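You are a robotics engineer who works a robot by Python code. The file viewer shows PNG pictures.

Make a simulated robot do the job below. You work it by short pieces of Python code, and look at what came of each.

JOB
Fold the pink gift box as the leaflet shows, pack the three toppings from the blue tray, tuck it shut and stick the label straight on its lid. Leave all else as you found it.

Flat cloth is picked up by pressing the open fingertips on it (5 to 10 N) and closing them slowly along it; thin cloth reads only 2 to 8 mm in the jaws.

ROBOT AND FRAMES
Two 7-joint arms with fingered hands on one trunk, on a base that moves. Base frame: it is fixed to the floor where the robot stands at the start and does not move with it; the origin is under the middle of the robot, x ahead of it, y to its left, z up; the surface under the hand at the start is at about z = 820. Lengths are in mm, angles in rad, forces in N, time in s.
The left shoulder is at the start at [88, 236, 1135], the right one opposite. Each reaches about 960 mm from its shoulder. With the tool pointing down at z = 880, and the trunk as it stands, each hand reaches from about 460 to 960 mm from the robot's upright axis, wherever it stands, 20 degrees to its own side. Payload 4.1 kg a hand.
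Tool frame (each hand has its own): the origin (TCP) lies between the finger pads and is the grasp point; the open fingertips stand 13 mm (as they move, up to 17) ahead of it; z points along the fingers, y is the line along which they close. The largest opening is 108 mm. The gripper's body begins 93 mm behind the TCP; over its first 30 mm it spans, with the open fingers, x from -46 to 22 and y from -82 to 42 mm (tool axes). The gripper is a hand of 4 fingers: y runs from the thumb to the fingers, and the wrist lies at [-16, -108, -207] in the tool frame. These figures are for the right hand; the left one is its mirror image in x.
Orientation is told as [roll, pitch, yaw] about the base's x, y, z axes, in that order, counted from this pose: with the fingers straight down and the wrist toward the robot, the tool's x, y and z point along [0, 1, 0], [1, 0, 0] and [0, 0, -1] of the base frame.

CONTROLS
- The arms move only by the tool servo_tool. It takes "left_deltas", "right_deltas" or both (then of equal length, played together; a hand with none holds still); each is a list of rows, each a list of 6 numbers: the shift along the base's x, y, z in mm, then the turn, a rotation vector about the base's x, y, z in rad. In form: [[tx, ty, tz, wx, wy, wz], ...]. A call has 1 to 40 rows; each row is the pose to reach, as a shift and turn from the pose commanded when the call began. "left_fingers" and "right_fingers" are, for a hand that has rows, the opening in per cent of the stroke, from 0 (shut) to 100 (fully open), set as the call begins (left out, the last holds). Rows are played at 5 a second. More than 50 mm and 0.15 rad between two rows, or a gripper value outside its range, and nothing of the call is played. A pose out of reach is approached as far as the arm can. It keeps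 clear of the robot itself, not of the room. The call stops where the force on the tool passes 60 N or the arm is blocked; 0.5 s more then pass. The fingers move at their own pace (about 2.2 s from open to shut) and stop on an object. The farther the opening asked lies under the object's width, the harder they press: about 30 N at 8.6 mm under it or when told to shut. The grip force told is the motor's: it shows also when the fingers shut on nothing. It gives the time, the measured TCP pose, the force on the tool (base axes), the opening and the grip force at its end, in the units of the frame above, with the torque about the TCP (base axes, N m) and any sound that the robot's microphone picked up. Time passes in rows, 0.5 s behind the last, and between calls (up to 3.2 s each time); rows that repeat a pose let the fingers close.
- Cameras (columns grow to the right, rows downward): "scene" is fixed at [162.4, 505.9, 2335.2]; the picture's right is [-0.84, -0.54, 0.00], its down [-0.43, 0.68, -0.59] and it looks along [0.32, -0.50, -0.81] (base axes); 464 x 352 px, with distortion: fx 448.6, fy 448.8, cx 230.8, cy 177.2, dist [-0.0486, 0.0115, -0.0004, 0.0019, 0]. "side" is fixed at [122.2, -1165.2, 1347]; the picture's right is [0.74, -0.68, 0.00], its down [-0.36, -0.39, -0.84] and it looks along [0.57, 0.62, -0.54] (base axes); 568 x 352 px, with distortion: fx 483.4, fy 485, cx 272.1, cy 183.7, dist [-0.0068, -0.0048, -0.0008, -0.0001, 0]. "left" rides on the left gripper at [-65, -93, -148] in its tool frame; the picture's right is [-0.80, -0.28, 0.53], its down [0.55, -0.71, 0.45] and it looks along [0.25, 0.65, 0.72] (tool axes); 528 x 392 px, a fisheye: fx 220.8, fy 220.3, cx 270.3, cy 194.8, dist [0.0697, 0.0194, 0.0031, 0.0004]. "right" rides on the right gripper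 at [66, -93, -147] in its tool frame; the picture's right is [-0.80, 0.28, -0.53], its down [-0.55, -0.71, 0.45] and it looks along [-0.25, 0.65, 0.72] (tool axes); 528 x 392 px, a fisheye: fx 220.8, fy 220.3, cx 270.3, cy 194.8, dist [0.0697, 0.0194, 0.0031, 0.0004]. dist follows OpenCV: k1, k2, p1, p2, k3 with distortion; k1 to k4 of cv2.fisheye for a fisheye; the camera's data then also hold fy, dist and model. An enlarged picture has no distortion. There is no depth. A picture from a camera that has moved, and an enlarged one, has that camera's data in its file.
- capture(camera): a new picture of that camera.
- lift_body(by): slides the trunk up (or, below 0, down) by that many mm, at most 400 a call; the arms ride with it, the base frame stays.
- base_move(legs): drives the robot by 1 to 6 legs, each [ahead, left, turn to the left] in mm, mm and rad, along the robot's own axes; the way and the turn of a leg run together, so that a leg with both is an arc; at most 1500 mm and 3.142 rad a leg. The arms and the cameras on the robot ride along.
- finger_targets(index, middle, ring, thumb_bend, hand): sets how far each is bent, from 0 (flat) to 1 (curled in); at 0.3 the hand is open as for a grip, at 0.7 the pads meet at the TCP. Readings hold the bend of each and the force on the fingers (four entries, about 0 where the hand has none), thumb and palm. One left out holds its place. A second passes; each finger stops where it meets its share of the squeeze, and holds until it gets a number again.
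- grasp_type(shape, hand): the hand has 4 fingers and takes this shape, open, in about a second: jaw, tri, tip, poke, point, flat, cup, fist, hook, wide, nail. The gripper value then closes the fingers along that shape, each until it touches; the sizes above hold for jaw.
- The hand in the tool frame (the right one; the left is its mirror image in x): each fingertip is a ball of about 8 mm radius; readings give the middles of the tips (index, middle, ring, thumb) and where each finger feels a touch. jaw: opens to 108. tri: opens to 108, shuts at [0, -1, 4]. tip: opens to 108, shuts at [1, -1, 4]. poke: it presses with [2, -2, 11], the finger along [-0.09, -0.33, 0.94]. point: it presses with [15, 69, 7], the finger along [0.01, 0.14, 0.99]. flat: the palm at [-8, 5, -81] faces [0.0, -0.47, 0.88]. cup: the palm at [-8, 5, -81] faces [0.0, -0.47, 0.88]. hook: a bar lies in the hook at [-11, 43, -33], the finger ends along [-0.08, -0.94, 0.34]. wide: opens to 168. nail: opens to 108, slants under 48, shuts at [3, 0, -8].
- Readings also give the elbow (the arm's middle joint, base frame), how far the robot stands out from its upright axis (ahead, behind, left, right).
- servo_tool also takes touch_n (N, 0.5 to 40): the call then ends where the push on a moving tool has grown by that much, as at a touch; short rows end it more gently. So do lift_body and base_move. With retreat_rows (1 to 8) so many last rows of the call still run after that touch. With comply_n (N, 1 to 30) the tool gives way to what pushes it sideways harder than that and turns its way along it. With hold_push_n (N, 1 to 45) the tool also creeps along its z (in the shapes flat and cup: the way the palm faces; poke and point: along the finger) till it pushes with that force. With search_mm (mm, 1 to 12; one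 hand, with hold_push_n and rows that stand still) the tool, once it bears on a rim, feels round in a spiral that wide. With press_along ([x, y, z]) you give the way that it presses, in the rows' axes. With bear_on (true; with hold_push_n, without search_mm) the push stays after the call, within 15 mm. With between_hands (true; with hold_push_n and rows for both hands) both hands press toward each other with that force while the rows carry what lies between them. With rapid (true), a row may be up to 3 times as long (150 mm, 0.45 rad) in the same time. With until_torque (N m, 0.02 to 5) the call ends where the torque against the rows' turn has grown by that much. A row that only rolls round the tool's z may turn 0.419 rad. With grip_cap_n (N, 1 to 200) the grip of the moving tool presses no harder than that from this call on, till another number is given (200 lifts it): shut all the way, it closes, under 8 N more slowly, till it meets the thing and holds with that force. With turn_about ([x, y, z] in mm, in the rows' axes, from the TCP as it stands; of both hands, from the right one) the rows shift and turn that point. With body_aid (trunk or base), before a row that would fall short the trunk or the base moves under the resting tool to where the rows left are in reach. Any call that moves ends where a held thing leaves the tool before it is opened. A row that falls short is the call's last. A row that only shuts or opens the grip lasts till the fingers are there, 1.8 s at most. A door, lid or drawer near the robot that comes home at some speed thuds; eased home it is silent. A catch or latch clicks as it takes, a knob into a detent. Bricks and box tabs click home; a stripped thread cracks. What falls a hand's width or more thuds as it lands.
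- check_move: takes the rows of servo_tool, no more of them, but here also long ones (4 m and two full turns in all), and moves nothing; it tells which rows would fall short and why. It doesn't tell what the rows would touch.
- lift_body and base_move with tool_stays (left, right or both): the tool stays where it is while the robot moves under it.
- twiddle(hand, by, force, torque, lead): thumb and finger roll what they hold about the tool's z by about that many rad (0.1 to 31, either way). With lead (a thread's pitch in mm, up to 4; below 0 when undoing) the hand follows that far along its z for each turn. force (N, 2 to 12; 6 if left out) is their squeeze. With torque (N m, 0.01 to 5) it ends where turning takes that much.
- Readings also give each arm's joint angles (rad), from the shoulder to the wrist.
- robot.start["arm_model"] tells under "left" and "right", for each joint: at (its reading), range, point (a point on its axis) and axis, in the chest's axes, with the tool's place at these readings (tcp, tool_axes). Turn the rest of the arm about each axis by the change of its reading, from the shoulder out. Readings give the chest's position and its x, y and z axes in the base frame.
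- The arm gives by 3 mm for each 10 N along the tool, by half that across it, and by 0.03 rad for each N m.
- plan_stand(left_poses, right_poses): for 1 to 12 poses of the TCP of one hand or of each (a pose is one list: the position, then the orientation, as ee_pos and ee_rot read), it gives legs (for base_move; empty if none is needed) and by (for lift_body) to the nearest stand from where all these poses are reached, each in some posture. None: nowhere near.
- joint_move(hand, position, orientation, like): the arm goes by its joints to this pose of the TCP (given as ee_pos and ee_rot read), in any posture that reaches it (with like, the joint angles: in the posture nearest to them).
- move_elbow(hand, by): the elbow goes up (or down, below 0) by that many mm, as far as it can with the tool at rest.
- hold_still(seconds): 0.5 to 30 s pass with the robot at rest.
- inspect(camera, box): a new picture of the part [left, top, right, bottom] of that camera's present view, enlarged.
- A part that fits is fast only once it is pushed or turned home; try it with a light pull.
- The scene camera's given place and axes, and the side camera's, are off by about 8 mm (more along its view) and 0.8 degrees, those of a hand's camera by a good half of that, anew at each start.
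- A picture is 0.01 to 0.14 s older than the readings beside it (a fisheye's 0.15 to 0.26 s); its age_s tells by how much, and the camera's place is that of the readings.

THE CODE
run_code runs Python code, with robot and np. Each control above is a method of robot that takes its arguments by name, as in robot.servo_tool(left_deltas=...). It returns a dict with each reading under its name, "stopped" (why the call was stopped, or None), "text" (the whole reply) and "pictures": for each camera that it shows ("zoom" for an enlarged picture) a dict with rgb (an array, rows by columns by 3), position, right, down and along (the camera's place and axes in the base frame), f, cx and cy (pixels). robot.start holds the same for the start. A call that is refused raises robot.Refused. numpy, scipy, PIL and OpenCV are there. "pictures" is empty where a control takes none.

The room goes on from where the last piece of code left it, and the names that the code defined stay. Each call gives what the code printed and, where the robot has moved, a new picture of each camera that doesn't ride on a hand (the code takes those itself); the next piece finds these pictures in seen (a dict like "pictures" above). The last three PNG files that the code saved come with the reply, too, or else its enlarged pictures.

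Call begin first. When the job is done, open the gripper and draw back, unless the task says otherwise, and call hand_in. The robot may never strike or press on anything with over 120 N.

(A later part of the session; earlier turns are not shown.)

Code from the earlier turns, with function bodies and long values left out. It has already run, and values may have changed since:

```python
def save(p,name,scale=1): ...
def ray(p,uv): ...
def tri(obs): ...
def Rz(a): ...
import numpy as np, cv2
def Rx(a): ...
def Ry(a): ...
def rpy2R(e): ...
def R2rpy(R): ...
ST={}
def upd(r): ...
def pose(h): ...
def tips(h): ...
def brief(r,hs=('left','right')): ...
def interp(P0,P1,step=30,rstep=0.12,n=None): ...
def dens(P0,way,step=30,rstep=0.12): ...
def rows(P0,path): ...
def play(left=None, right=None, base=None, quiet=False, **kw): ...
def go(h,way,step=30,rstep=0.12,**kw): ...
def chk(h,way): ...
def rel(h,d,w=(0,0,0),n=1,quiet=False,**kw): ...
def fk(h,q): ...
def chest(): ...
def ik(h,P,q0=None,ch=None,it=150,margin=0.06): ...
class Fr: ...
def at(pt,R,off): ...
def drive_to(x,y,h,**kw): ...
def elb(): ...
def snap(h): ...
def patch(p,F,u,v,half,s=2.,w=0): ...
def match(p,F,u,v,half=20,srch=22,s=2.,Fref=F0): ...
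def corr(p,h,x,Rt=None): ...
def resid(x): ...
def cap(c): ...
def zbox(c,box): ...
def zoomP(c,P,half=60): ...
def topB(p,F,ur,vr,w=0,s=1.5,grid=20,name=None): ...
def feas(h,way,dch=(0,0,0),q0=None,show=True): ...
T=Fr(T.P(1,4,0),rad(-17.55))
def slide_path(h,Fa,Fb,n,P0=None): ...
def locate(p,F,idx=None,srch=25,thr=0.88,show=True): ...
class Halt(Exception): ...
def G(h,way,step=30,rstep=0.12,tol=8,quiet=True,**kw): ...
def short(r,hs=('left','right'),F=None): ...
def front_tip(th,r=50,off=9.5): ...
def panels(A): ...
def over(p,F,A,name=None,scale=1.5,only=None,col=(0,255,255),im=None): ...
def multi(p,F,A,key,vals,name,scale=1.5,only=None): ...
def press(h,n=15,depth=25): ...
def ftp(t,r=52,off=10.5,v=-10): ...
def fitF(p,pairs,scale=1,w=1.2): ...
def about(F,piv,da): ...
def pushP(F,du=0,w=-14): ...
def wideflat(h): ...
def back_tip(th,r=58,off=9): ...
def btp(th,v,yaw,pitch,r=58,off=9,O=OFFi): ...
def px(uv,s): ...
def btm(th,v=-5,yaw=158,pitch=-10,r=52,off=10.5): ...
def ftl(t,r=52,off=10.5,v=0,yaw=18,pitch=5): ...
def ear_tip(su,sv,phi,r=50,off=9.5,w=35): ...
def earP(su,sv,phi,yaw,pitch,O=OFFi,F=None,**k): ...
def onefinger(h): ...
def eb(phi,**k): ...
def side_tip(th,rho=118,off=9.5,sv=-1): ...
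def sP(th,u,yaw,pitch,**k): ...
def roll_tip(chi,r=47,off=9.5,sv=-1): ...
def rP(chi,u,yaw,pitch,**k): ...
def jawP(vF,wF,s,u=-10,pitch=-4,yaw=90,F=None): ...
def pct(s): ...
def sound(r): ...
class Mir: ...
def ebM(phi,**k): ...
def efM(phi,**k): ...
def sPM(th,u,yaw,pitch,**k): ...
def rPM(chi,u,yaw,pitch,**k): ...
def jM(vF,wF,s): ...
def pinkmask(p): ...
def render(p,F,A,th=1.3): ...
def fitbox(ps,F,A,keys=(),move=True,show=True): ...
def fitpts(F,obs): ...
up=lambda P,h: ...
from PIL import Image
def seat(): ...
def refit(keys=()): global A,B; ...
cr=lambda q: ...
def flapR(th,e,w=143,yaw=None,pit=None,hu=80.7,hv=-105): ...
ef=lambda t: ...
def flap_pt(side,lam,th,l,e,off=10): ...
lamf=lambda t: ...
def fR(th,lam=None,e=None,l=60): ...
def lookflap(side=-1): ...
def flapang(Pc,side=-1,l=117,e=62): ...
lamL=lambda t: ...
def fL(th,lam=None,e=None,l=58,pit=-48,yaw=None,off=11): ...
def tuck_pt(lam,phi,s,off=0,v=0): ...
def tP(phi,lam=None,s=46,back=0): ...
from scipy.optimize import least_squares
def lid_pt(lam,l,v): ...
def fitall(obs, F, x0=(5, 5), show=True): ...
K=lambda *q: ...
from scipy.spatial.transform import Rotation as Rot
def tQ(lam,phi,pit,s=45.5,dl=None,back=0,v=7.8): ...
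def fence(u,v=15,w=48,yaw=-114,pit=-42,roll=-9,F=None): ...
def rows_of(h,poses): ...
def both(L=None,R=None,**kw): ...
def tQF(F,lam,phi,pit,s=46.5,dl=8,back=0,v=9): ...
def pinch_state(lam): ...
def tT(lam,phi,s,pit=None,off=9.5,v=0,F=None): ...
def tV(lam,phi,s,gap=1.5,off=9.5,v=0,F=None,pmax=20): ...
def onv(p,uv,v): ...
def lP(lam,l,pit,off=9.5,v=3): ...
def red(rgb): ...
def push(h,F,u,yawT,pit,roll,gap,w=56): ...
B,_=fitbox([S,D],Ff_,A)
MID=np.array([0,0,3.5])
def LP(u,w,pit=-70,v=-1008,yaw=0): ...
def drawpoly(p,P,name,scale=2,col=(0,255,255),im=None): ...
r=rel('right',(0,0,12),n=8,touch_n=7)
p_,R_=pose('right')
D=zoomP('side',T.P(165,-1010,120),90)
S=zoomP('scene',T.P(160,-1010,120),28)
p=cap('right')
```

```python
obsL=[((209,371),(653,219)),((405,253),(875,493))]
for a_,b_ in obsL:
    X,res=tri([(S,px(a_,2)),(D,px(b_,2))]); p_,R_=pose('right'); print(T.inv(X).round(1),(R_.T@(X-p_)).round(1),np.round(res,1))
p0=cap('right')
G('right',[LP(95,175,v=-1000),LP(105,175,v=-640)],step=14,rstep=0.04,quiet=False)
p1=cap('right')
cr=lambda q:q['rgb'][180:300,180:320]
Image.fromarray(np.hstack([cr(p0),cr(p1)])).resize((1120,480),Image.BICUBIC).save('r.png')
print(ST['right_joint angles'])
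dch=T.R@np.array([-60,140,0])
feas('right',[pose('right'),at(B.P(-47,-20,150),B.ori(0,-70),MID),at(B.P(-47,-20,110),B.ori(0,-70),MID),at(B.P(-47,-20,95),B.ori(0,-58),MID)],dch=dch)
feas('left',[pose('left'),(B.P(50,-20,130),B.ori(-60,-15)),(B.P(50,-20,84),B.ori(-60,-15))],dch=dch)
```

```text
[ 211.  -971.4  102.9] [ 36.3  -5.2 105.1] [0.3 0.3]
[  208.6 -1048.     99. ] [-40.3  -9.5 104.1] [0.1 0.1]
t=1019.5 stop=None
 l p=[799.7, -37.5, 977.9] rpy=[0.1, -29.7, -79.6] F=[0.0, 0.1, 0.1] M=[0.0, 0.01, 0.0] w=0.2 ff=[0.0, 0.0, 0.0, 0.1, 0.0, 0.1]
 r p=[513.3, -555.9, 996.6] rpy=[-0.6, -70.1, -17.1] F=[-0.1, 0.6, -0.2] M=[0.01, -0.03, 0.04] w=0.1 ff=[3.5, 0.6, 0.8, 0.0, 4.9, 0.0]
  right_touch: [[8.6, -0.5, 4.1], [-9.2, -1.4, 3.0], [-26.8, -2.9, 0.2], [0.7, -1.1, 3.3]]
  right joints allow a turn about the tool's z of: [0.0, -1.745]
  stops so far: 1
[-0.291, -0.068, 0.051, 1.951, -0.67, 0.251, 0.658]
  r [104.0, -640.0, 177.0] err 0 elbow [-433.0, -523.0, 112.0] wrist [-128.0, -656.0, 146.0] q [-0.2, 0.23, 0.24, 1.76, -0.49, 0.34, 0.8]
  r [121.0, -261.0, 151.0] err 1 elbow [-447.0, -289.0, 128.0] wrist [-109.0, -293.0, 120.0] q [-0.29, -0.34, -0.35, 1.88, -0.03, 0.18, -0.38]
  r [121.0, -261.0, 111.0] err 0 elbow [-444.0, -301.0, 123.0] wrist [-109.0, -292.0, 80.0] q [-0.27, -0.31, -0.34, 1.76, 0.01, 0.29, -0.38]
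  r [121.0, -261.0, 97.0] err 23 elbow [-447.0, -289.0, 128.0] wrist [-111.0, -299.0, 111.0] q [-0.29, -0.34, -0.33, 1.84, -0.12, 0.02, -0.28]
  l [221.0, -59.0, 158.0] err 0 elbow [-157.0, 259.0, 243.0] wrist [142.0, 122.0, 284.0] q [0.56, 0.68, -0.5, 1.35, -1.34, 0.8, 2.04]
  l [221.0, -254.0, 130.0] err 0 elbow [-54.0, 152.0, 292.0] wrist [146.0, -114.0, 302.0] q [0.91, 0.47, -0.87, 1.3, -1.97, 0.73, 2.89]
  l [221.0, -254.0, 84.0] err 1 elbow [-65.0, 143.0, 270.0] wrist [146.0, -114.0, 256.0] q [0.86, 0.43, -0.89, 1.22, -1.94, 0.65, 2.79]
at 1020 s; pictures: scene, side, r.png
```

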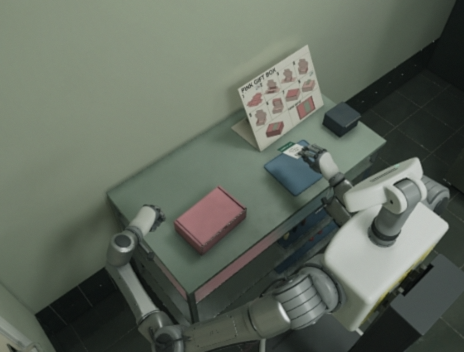

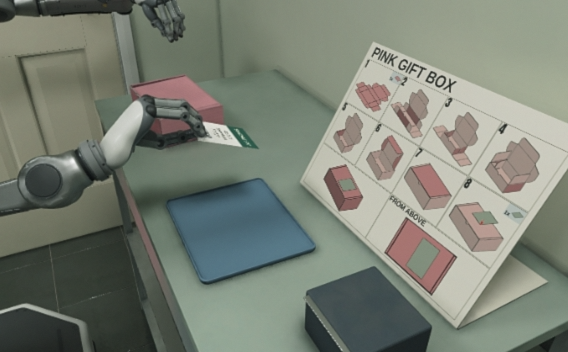

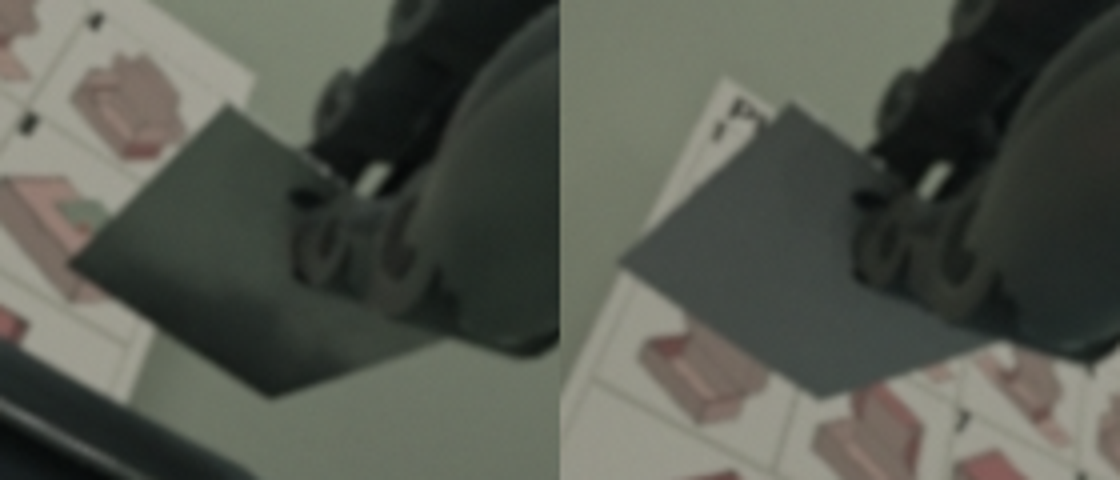

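```python
dch=T.R@np.array([-125,130,0])
feas('right',[pose('right'),at(B.P(-47,-20,150),B.ori(0,-70),MID),at(B.P(-47,-20,110),B.ori(0,-70),MID),at(B.P(-47,-20,95),B.ori(0,-58),MID)],dch=dch)
feas('left',[pose('left'),(B.P(50,-20,130),B.ori(-50,-15)),(B.P(50,-20,84),B.ori(-50,-15))],dch=dch)
r=robot.base_move(legs=[[-125,130,0]],tool_stays='both'); upd(r); brief(r); print(r['stopped'],r['robot x, y, heading'])
print(T.inv(np.array(ST['left_elbow'])),T.inv(np.array(ST['right_elbow'])),ST['right_joint angles'])
chk('right',[at(B.P(-47,-150,160),B.ori(0,-70),MID),at(B.P(-47,-20,150),B.ori(0,-70),MID),at(B.P(-47,-20,110),B.ori(0,-70),MID),at(B.P(-47,-20,95),B.ori(0,-58),MID)]);
```

```text
r [104.0, -640.0, 177.0] err 0 elbow [-435.0, -525.0, 112.0] wrist [-128.0, -656.0, 146.0] q [-0.04, 0.26, 0.24, 1.61, -0.48, 0.33, 0.78]
  r [121.0, -261.0, 151.0] err 1 elbow [-447.0, -284.0, 121.0] wrist [-109.0, -293.0, 120.0] q [-0.09, -0.34, -0.22, 1.75, 0.01, 0.15, -0.37]
  r [121.0, -261.0, 111.0] err 0 elbow [-445.0, -296.0, 117.0] wrist [-109.0, -292.0, 80.0] q [-0.08, -0.31, -0.22, 1.64, 0.04, 0.26, -0.38]
  r [121.0, -261.0, 97.0] err 22 elbow [-445.0, -285.0, 120.0] wrist [-110.0, -299.0, 113.0] q [-0.08, -0.34, -0.19, 1.67, -0.31, 0.03, -0.04]
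  l [221.0, -59.0, 158.0] err 0 elbow [-172.0, 224.0, 258.0] wrist [142.0, 122.0, 284.0] q [0.71, 0.58, -0.51, 1.07, -1.28, 0.86, 1.91]
  l [221.0, -254.0, 130.0] err 0 elbow [-111.0, 108.0, 283.0] wrist [123.0, -128.0, 302.0] q [0.93, 0.32, -0.7, 1.1, -2.17, 0.76, 2.94]
  l [221.0, -254.0, 84.0] err 0 elbow [-121.0, 98.0, 266.0] wrist [123.0, -129.0, 256.0] q [0.89, 0.28, -0.71, 1.01, -2.14, 0.68, 2.85]
t=1024.4 stop=None
 l p=[800.7, -36.7, 979.1] rpy=[0.1, -29.8, -79.4] F=[-0.6, 0.4, 0.0] M=[0.02, -0.02, -0.01] w=0.2 ff=[0.1, 0.1, 0.1, 0.0, 0.1, 0.0]
 r p=[513.5, -555.9, 995.2] rpy=[-0.4, -70.2, -17.0] F=[0.5, -0.4, 0.4] M=[-0.01, 0.02, 0.01] w=0.1 ff=[3.7, 0.5, 1.0, 0.1, 5.2, 0.0]
  right_touch: [[8.7, 0.2, 3.6], [-9.2, -1.5, 3.1], [-26.7, -2.8, -0.5], [1.4, -1.3, 2.8]]
  stops so far: 1
None [6.4, 53.0, -0.304]
[-191.65175503  172.09460101  281.2       ] [-444.44381476 -540.50011167  108.5       ] [0.045, 0.213, 0.208, 1.562, -0.483, 0.293, 0.717]
right check: every row is in reach
right fingertips at the last pose, as now bent (base frame): [[652.0, -192.0, 920.0], [647.0, -210.0, 920.0], [639.0, -225.0, 920.0], [643.0, -197.0, 909.0]]
at 1024 s; pictures: scene, side
```

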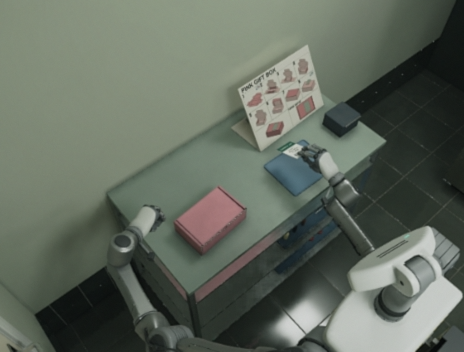

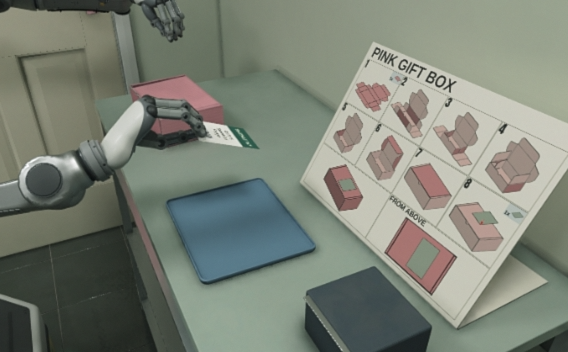

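```python
r=robot.grasp_type(shape='poke',hand='left'); upd(r); print(ST['left_fingertips'],ST['left_bend'])
G('right',[at(B.P(-47,-200,165),B.ori(0,-70),MID),at(B.P(-47,-20,148),B.ori(0,-70),MID)],step=13,rstep=0.04,quiet=False)
print(T.inv(np.array(ST['right_elbow'])),ST['right_joint angles'])
r=robot.hold_still(seconds=0.6); upd(r)
D=zoomP('side',B.P(0,-10,100),70); save(D,'d.png',2)
S=zoomP('scene',B.P(0,0,90),46); save(S,'s.png',2)
p=cap('left'); save(p,'l.png',2)
```

```text
[[-2.8, 5.6, 5.1], [9.4, -4.2, -45.9], [28.0, -7.2, -57.2], [-6.5, 0.7, -41.3]] [0.69, 0.9, 0.93, 1.0]
t=1034.6 stop=None
 l p=[801.0, -36.3, 978.7] rpy=[0.1, -29.8, -79.4] F=[0.6, -1.0, 0.3] M=[0.02, -0.03, 0.03] w=0.2 ff=[0.1, 0.0, 0.0, 0.0, 0.0, 0.1]
 r p=[643.7, -199.5, 967.7] rpy=[-0.1, -69.8, -13.8] F=[0.1, 0.2, -0.2] M=[-0.02, 0.01, -0.04] w=0.1 ff=[3.8, 1.0, 0.7, 0.0, 5.6, 0.0]
  right_touch: [[9.8, -0.3, 3.3], [-9.9, -1.8, 2.7], [-27.3, -3.8, 0.1], [0.9, -1.4, 3.2]]
  right joints allow a turn about the tool's z of: [0.873, -2.269]
  stops so far: 1
[-369.96927584 -516.3176169   119.4       ] [0.234, 0.23, -0.63, 1.819, 1.772, 0.674, -1.646]
at 1035 s; pictures: scene, side, d.png, s.png, l.png
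```

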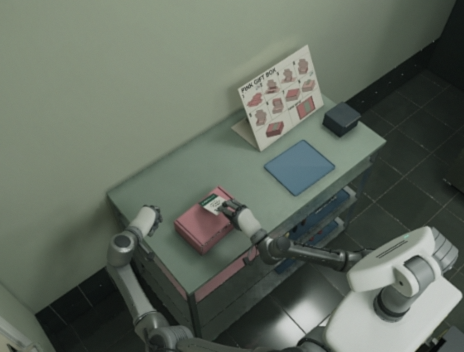

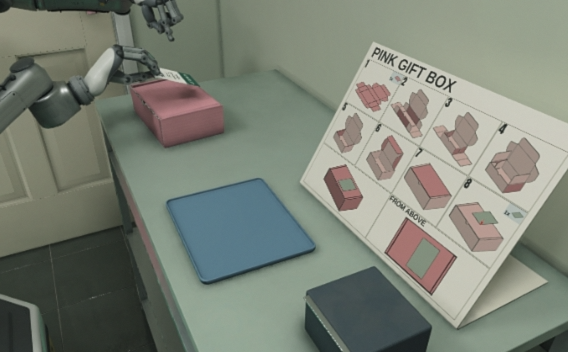

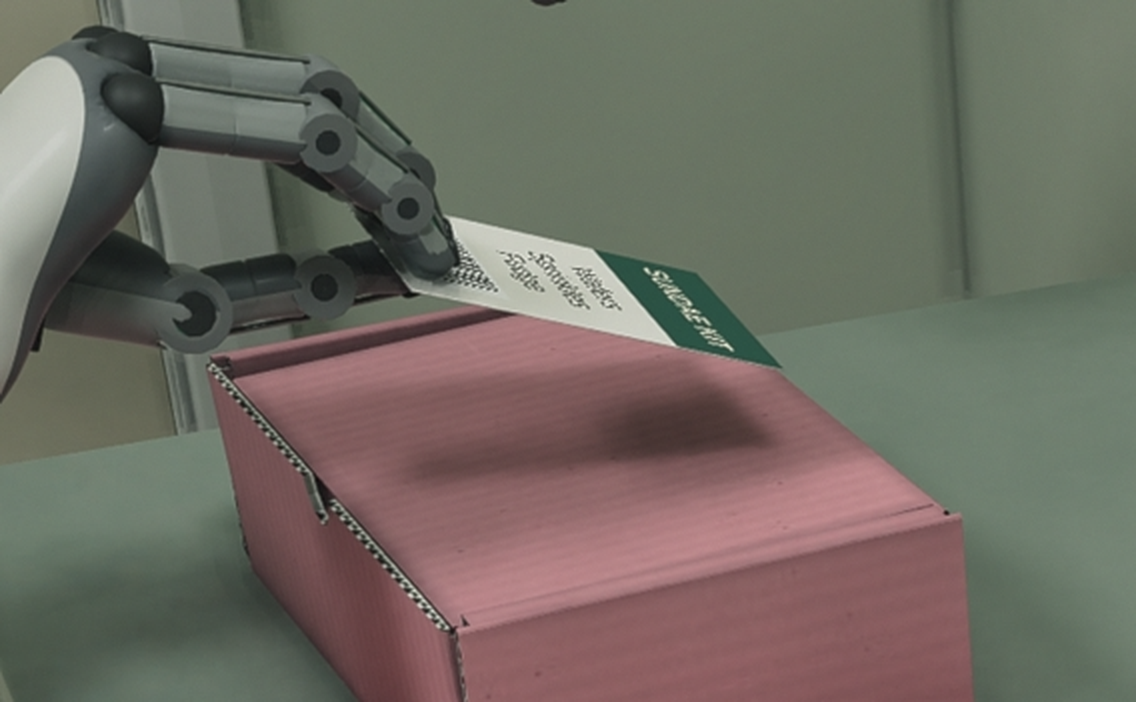

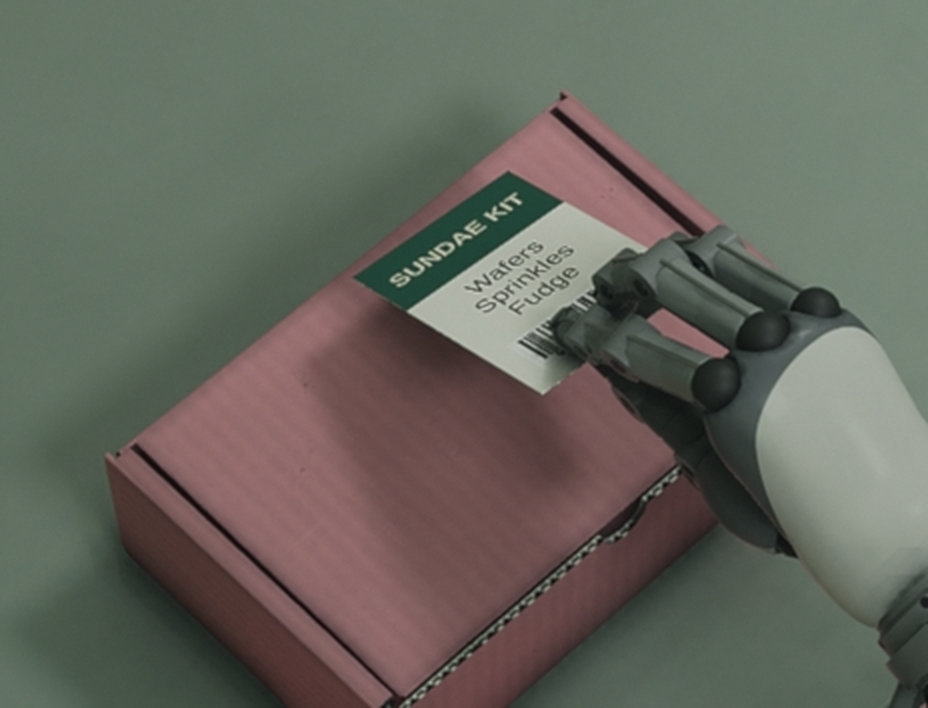

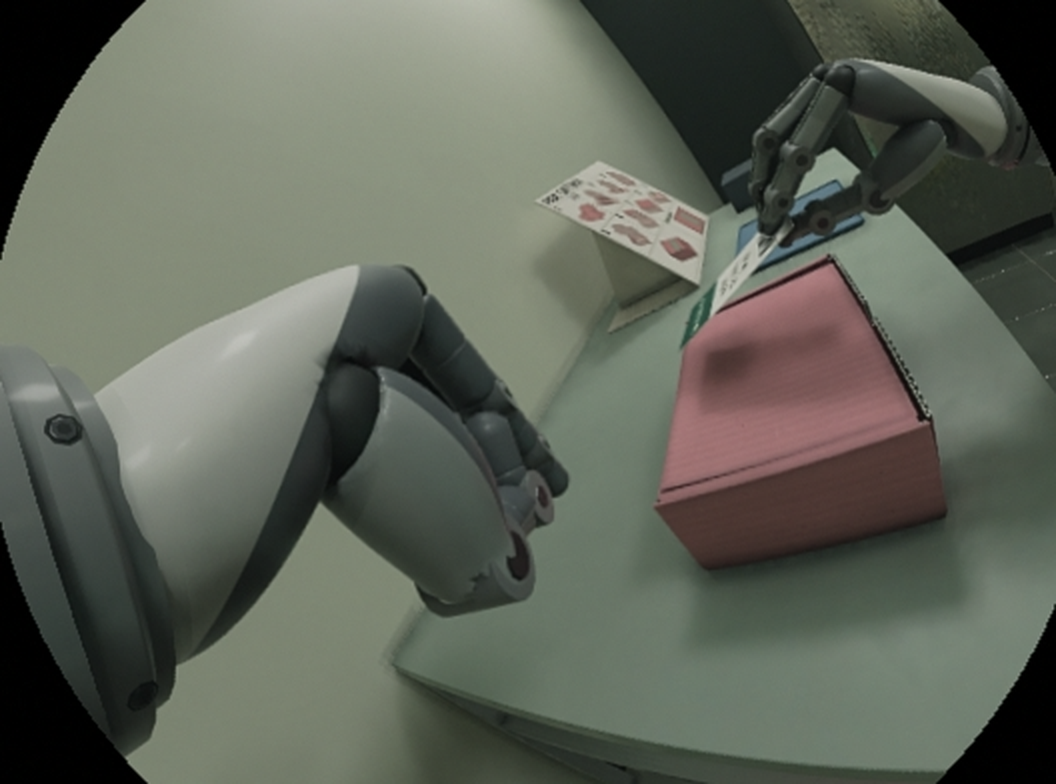

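```python
LPT={'fl':(57,38),'fr':(57,-38),'gl':(23,38),'gr':(23,-38),'nl':(-57,38),'nr':(-57,-38)}
def fitlabel(obs,x0=(0,-20,125,0,22,0)):
    def RR(x): return Rot.from_euler('ZYX',np.radians(x[3:6])).as_matrix()
    def f(x): return np.concatenate([np.cross(B.P(*(x[:3]+RR(x)@np.array([*LPT[k],0.])))-np.array(p['position']),ray(p,uv)[0]) for p,uv,k in obs])
    s=least_squares(f,x0); x=s.x; R=RR(x)
    print('centre',x[:3].round(1),'yaw,pitch,roll',x[3:].round(1),'res',np.linalg.norm(s.fun.reshape(-1,3),axis=1).round(1))
    for k in ('fl','fr','nl','nr'): print('  ',k,(x[:3]+R@np.array([*LPT[k],0.])).round(1))
    return B.P(*x[:3]),B.R@R
obs=[(S,px(a_,2),k) for a_,k in (((355,278),'fl'),((509,172),'fr'),((542,394),'nl'),((405,310),'gl'),((563,201),'gr'))]+[(D,px(a_,2),k) for a_,k in (((697,273),'fl'),((782,368),'fr'),((591,249),'gl'),((676,346),'gr'),((413,294),'nr'))]
Lc,LR=fitlabel(obs)
S2=zoomP('scene',B.P(0,0,65),48)
topB(S2,B,(-100,100),(-140,140),w=72,s=3.5,grid=20,name='top.png')
topB(zoomP('side',B.P(0,0,60),75),B,(-100,100),(-140,140),w=72,s=3.5,grid=20,name='top2.png')
```

```text
centre [ -4.3 -22.4 127.5] yaw,pitch,roll [-0.4 22.4  4.1] res [1.3 0.8 0.4 0.7 0.6 0.6 0.8 0.3 0.5 1. ]
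   fl [ 49.8  15.1 108.3]
   fr [ 47.1 -60.7 103.3]
   nl [-55.7  15.9 151.7]
   nr [-58.3 -59.9 146.7]
at 1035 s; pictures: top.png, top2.png
```

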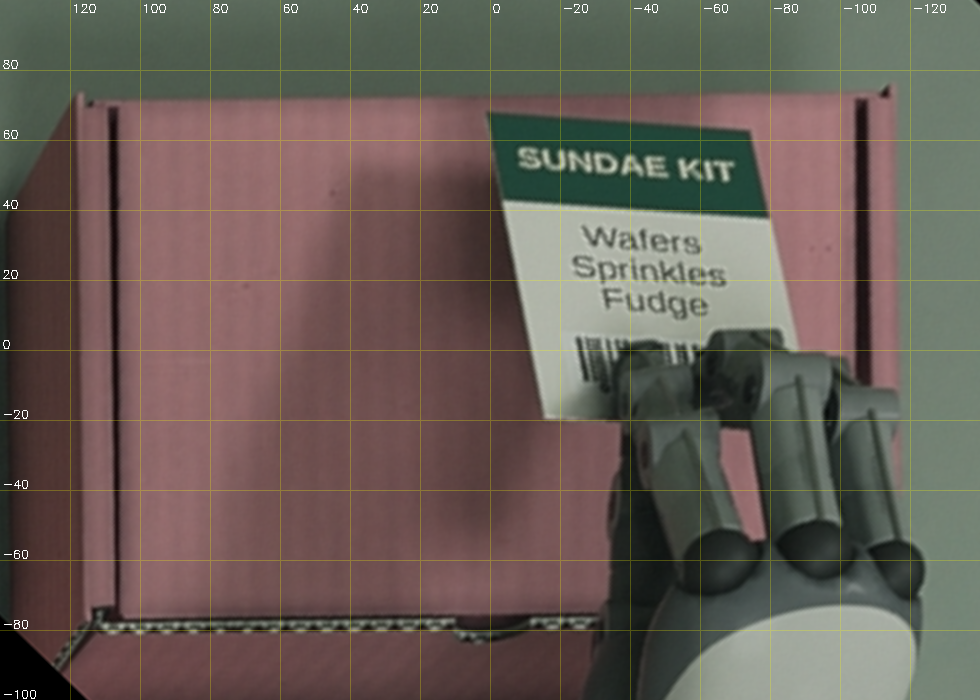

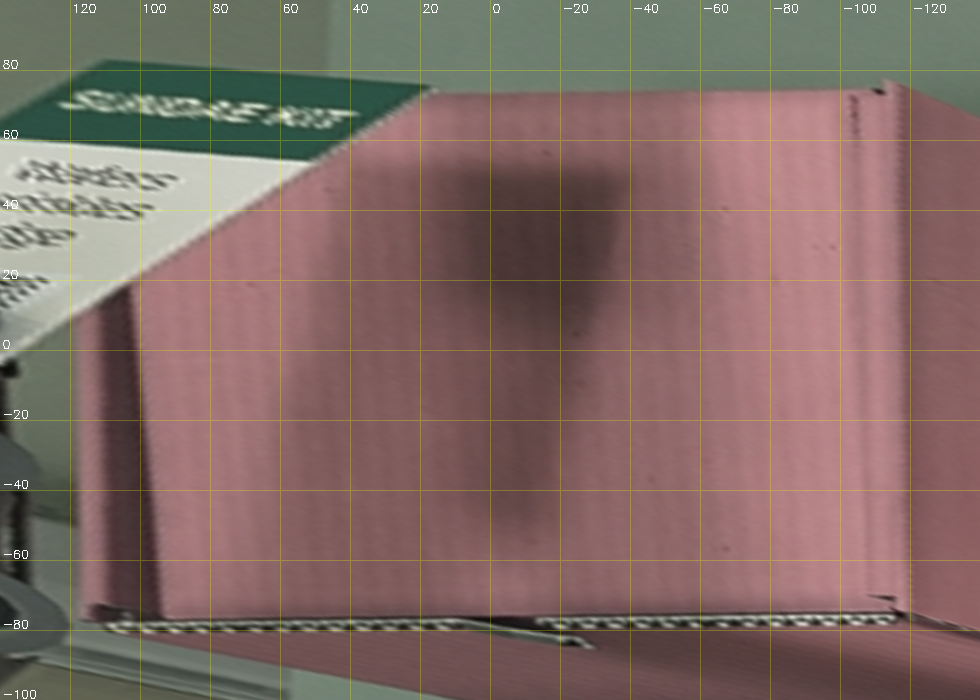

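```python
B=Fr(B.P(-0.9,0.3,0),B.a+np.radians(0.6))
def label_goal(Lc,LR,tilt,wfar,u=57,v=-20):
    p_,R_=pose('right'); Rg=B.R@Rot.from_euler('y',tilt,degrees=True).as_matrix(); dR=Rg@LR.T
    far=Lc+LR@np.array([57,0,0.]); return (B.P(u,v,wfar)+dR@(p_-far), dR@R_)
Pg=label_goal(Lc,LR,21,79)
print(B.inv(Pg[0]),np.degrees(Rot.from_matrix(Pg[1]@pose('right')[1].T).as_rotvec()))
G('right',[Pg],step=4,rstep=0.015,quiet=False)
r=robot.hold_still(seconds=0.6); upd(r)
D=zoomP('side',B.P(0,-15,85),55); save(D,'d.png',2)
S=zoomP('scene',B.P(0,-20,85),30); save(S,'s.png',2)
print(T.inv(np.array(ST['right_elbow'])),[B.inv(t).round(1) for t in tips('right')])
```

```text
[-42.24991163 -18.15005435 119.61921083] [-4.06245538 -0.43180127  2.56633229]
t=1037.3 stop=None
 l p=[799.5, -35.3, 977.9] rpy=[0.1, -29.8, -79.4] F=[0.7, -0.2, -0.9] M=[0.0, -0.01, -0.01] w=0.2 ff=[0.0, 0.1, 0.0, 0.1, 0.1, 0.0]
 r p=[651.4, -198.1, 940.4] rpy=[-11.8, -70.9, -0.1] F=[-1.0, 0.3, -1.2] M=[0.01, -0.03, 0.04] w=0.1 ff=[3.7, 1.0, 0.8, 0.0, 5.6, 0.0]
  right_touch: [[10.6, -0.2, 3.7], [-11.2, -2.3, 3.7], [-26.9, -3.3, -0.1], [1.2, -0.9, 3.4]]
  right joints allow a turn about the tool's z of: [1.047, -2.269]
  stops so far: 1
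[-363.10185694 -520.1240007   124.1       ] [array([-36.8,  -6.9, 123.4]), array([-37.4, -26.3, 124.7]), array([-40. , -44.5, 126.4]), array([-42.4, -16.1, 111.8])]
at 1038 s; pictures: scene, side, d.png, s.png
```

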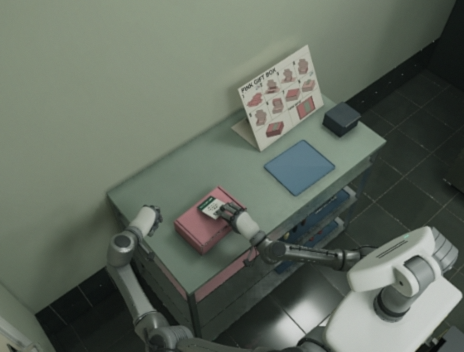

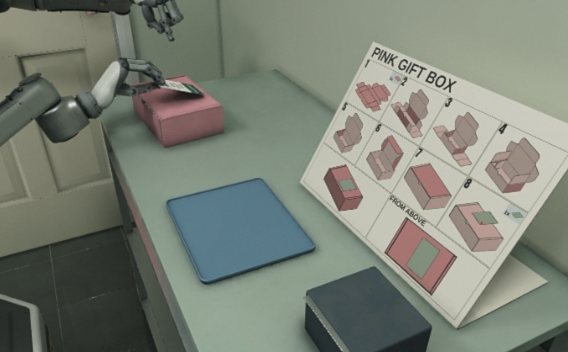

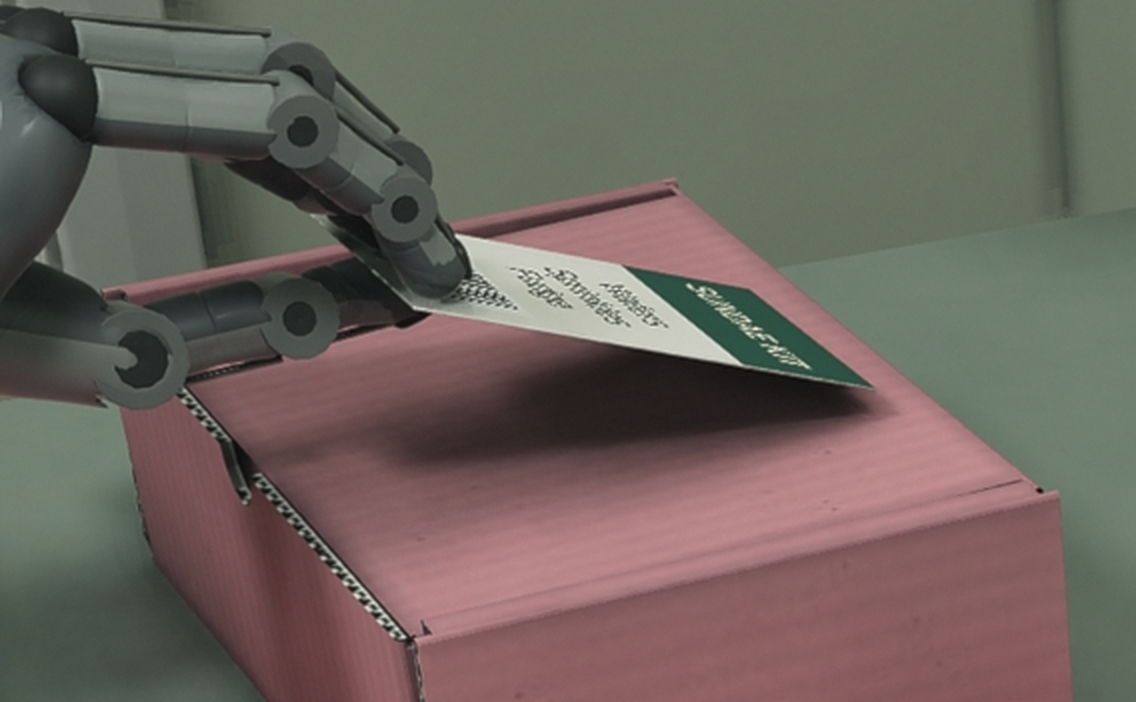

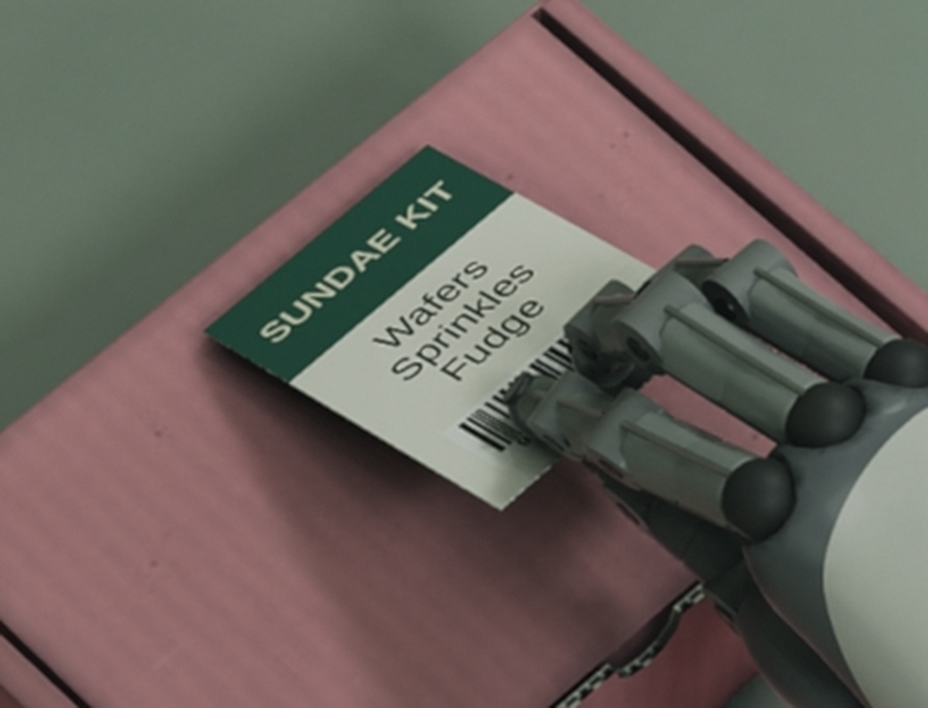

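```python
obs=[(S,px(a_,2),k) for a_,k in (((204,331),'fl'),((428,144),'fr'),((501,511),'nl'),((289,382),'gl'),((516,193),'gr'))]+[(D,px(a_,2),k) for a_,k in (((751,288),'fl'),((876,388),'fr'),((624,266),'gl'),((742,366),'gr'),((415,310),'nr'))]
Lc,LR=fitlabel(obs,(0,-20,100,0,21,0))
PK=np.array([-2.8,5.6,5.1])
def poke(u,v,w,yaw=-62,pit=-19): return at(B.P(u,v,w),B.ori(yaw,pit),PK)
way=[poke(60,60,150),poke(54,-20,110),poke(54,-20,83)]
feas('left',way); chk('left',way);
print(ST['left_joint angles'])
```

```text
centre [  4.6 -19.2  99.6] yaw,pitch,roll [ 0.3 21.1 -0.8] res [0.7 0.5 0.2 0.3 0.5 0.7 0.4 0.9 0.4 0.5]
   fl [57.4 19.1 78.7]
   fr [ 58.1 -56.9  79.6]
   nl [-49.   18.6 119.6]
   nr [-48.3 -57.4 120.6]
  l [222.0, -165.0, 153.0] err 0 elbow [-153.0, 133.0, 311.0] wrist [145.0, -13.0, 313.0] q [0.95, 0.48, -0.73, 0.88, -1.44, 0.77, 2.17]
  l [223.0, -245.0, 113.0] err 0 elbow [-145.0, 66.0, 299.0] wrist [145.0, -94.0, 273.0] q [0.98, 0.31, -0.76, 0.72, -1.47, 0.68, 2.14]
  l [223.0, -245.0, 86.0] err 0 elbow [-150.0, 53.0, 288.0] wrist [145.0, -94.0, 246.0] q [0.96, 0.27, -0.74, 0.65, -1.44, 0.67, 2.03]
left check: every row is in reach
left fingertips at the last pose, as now bent (base frame): [[743.0, -218.0, 904.0], [750.0, -194.0, 954.0], [765.0, -183.0, 961.0], [736.0, -201.0, 948.0]]
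[0.803, 0.553, -0.494, 0.826, -1.183, 0.948, 1.74]
at 1038 s; pictures: scene, side
```

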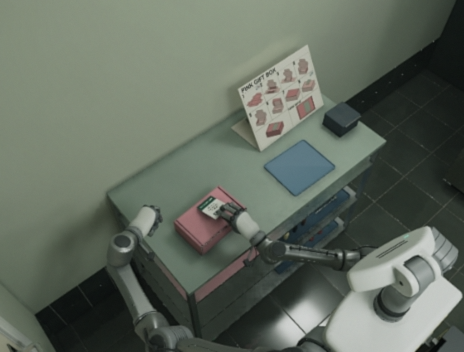

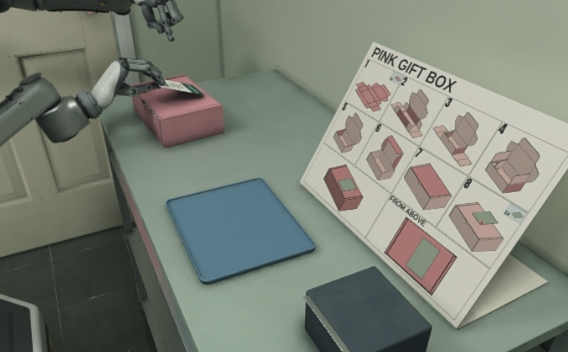

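```python
p_,R_=pose('right')
dR=Rot.from_rotvec(B.R@np.radians([0.7,0,-0.3])).as_matrix(); far=Lc+LR@np.array([57,0,0.])
p1=B.P(57,-20,71.9)+dR@(p_-far); R1=dR@R_
way=[(p1+np.array([0,0,3.5]),R1),(p1,R1)]
for t in (19,17,15,13.5,12.3):
    way.append((p1+B.R@np.array([-104*(np.cos(np.radians(t))-np.cos(np.radians(21.1))),0,-104*(np.sin(np.radians(21.1))-np.sin(np.radians(t)))]),R1))
r=both(None,way+[way[-1]]*2,touch_n=2.5); sound(r)
print([B.inv(t).round(1) for t in tips('right')])
D=zoomP('side',B.P(0,-15,85),55); save(D,'d.png',2)
S=zoomP('scene',B.P(0,-20,85),30); save(S,'s.png',2)
```

```text
t=1040.2 stop=None
 l p=[799.4, -35.3, 978.0] rpy=[0.1, -29.8, -79.4] F=[-0.9, 0.2, -0.4] M=[0.0, -0.01, 0.01] w=0.2 ff=[0.0, 0.0, 0.1, 0.1, 0.0, 0.0]
 r p=[646.4, -197.4, 917.9] rpy=[-10.3, -70.9, -1.9] F=[-0.3, -0.3, 0.1] M=[-0.05, -0.04, 0.01] w=0.1 ff=[3.9, 1.6, 0.4, 0.0, 5.7, 0.0]
  left_mean force: [0.09, -0.09, 0.14]
  right_mean force: [0.07, 0.17, 0.27]
  right_touch: [[8.9, 0.5, 5.7], [-8.7, 0.0, 3.6], [-26.9, -1.6, 1.4], [0.7, -0.9, 3.2]]
  right joints allow a turn about the tool's z of: [1.047, -1.745]
  stops so far: 1
[array([-41.6,  -7.5, 100.8]), array([-43. , -25.6, 102.2]), array([-45.1, -45.1, 103.6]), array([-47.3, -16.5,  89.2])]
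at 1040 s; pictures: scene, side, d.png, s.png
```

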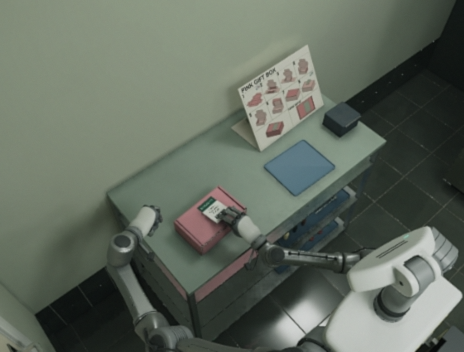

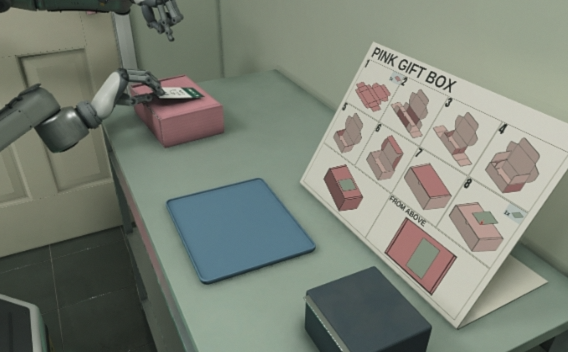

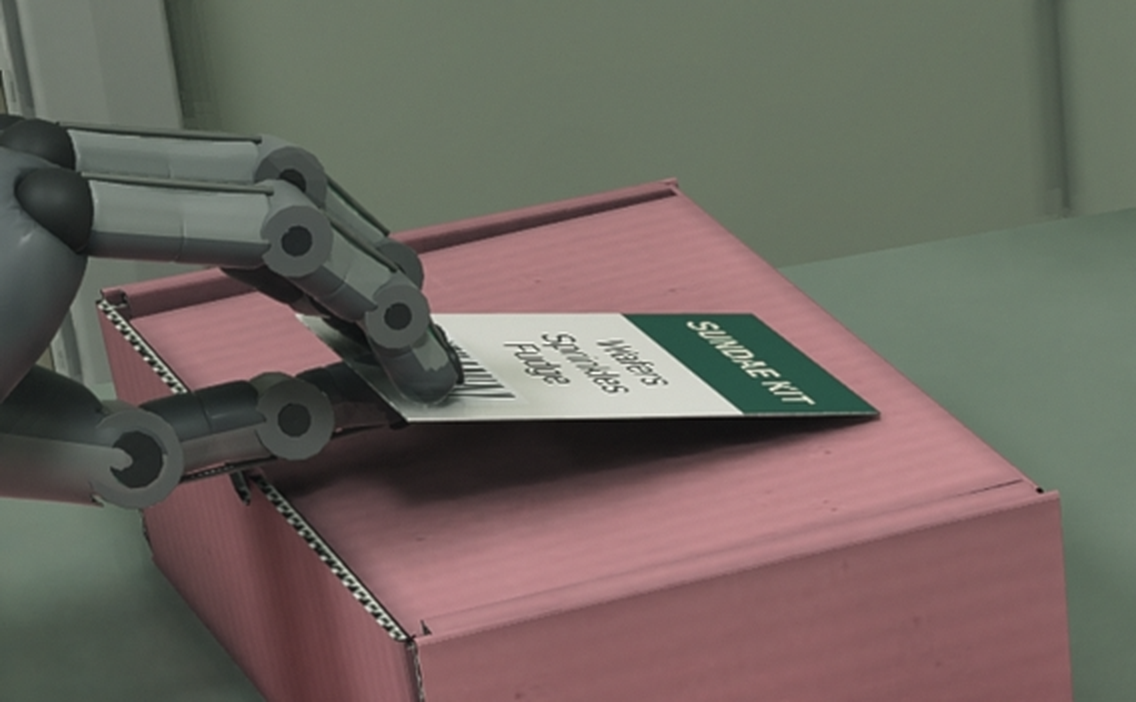

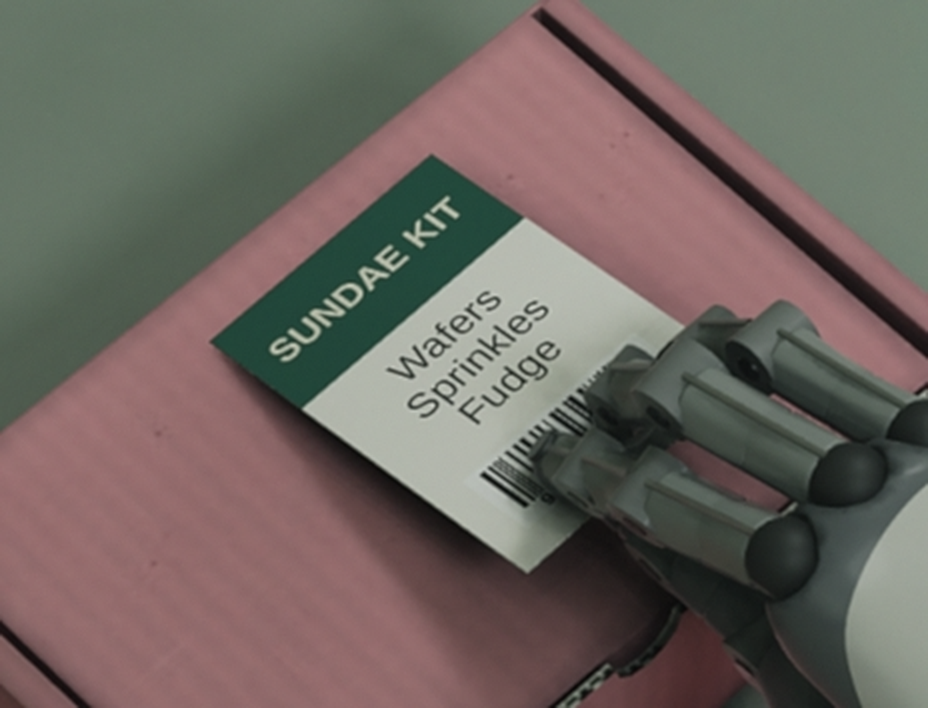

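```python
import inspect as _i
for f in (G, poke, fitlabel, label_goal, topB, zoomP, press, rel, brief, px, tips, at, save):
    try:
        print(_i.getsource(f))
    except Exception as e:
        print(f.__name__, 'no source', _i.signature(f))
obs=[(S,px((211,342),2),'fl'),(S,px((432,154),2),'fr'),(S,px((527,573),2),'nl'),(S,px((301,409),2),'gl'),(S,px((526,218),2),'gr'),
(D,px((751,314),2),'fl'),(D,px((880,416),2),'fr'),(D,px((619,314),2),'gl'),(D,px((743,416),2),'gr'),(D,px((406,420),2),'nr')]
print(fitlabel(obs,(0,-20,85,0,12,0)))
```

```text
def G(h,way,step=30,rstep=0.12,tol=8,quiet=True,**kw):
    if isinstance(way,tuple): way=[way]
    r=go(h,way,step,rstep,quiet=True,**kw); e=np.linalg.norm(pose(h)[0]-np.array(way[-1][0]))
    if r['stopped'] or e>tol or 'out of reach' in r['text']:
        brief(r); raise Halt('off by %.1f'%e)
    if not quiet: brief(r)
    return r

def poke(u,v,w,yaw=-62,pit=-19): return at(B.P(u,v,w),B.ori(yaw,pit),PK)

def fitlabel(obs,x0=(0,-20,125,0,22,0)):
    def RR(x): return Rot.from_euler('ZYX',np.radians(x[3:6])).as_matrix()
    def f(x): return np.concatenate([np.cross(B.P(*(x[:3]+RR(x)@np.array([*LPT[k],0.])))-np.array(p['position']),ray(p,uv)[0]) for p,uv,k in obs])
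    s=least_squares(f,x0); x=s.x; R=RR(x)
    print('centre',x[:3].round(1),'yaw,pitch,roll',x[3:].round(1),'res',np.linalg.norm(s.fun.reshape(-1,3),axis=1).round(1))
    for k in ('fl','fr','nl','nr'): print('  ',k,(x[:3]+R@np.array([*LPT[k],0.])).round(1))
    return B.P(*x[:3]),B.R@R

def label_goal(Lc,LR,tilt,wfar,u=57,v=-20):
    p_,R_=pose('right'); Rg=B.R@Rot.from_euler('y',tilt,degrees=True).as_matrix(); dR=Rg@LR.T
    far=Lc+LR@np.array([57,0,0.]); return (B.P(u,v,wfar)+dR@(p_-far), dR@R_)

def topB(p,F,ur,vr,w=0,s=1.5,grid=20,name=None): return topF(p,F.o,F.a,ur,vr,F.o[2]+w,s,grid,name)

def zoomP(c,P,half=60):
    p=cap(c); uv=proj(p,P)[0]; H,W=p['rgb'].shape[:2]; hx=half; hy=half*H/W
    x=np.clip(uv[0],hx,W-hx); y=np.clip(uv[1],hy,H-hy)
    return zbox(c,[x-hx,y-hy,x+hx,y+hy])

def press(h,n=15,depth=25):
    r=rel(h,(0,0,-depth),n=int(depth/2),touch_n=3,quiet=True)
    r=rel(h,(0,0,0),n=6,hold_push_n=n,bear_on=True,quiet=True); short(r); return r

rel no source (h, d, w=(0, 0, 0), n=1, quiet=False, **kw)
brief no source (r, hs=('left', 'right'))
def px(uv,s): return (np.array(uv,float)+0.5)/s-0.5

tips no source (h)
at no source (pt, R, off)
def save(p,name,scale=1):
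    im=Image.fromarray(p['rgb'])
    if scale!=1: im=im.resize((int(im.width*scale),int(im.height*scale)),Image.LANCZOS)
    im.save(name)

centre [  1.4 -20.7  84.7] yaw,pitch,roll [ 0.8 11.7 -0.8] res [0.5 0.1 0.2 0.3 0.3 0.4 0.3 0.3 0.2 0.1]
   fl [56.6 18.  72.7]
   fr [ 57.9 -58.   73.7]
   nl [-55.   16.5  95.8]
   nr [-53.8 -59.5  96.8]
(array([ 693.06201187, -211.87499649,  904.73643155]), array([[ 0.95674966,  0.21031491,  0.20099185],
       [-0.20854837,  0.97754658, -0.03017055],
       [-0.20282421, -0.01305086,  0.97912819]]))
at 1040 s; pictures: none, as the robot has not moved
```

```python
print(pose('left')[0].round(1), B.inv(pose('left')[0]).round(1), PK)
print([B.inv(t).round(1) for t in tips('left')])
print([B.inv(t).round(1) for t in tips('right')])
try:
    r=G('left',[poke(60,60,150),poke(52,-20,115),poke(52,-20,98)],step=15,quiet=False)
except Halt as e: print('HALT',e)
print([B.inv(t).round(1) for t in tips('left')])
S=zoomP('scene',B.P(0,-20,75),48); save(S,'s.png',2)
D=zoomP('side',B.P(0,-20,75),60); save(D,'d.png',2)
```

```text
[799.4 -35.3 978. ] [ 65.  175.3 158. ] [-2.8  5.6  5.1]
[array([ 62.6, 172.5, 155.2]), array([ 62.5, 206.1, 199.7]), array([ 75.6, 219.7, 205.9]), array([ 50.2, 194.9, 194.9])]
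[array([-41.6,  -7.5, 100.8]), array([-43. , -25.6, 102.2]), array([-45.1, -45.1, 103.6]), array([-47.3, -16.5,  89.2])]
t=1044.7 stop=None
 l p=[743.9, -216.1, 921.6] rpy=[0.1, -19.1, -75.2] F=[0.0, 0.0, 0.1] M=[0.0, 0.01, 0.02] w=0.2 ff=[0.1, 0.0, 0.1, 0.1, 0.1, 0.0]
 r p=[646.2, -197.9, 917.8] rpy=[-10.1, -70.9, -2.0] F=[-0.6, -0.1, 0.1] M=[0.0, -0.04, 0.03] w=0.1 ff=[3.6, 1.4, 0.4, 0.0, 5.4, 0.0]
  right_touch: [[8.5, -0.2, 5.6], [-9.2, -1.0, 3.7], [-26.8, -3.8, 0.8], [0.8, -2.1, 2.9]]
  left joints allow a turn about the tool's z of: [0.524, -0.175]
  stops so far: 1
[array([ 49.4, -15.9,  98.6]), array([ 51. ,   9.9, 148. ]), array([ 63.6,  23.3, 155.4]), array([ 39.1,  -1.3, 142.3])]
at 1045 s; pictures: scene, side, s.png, d.png
```

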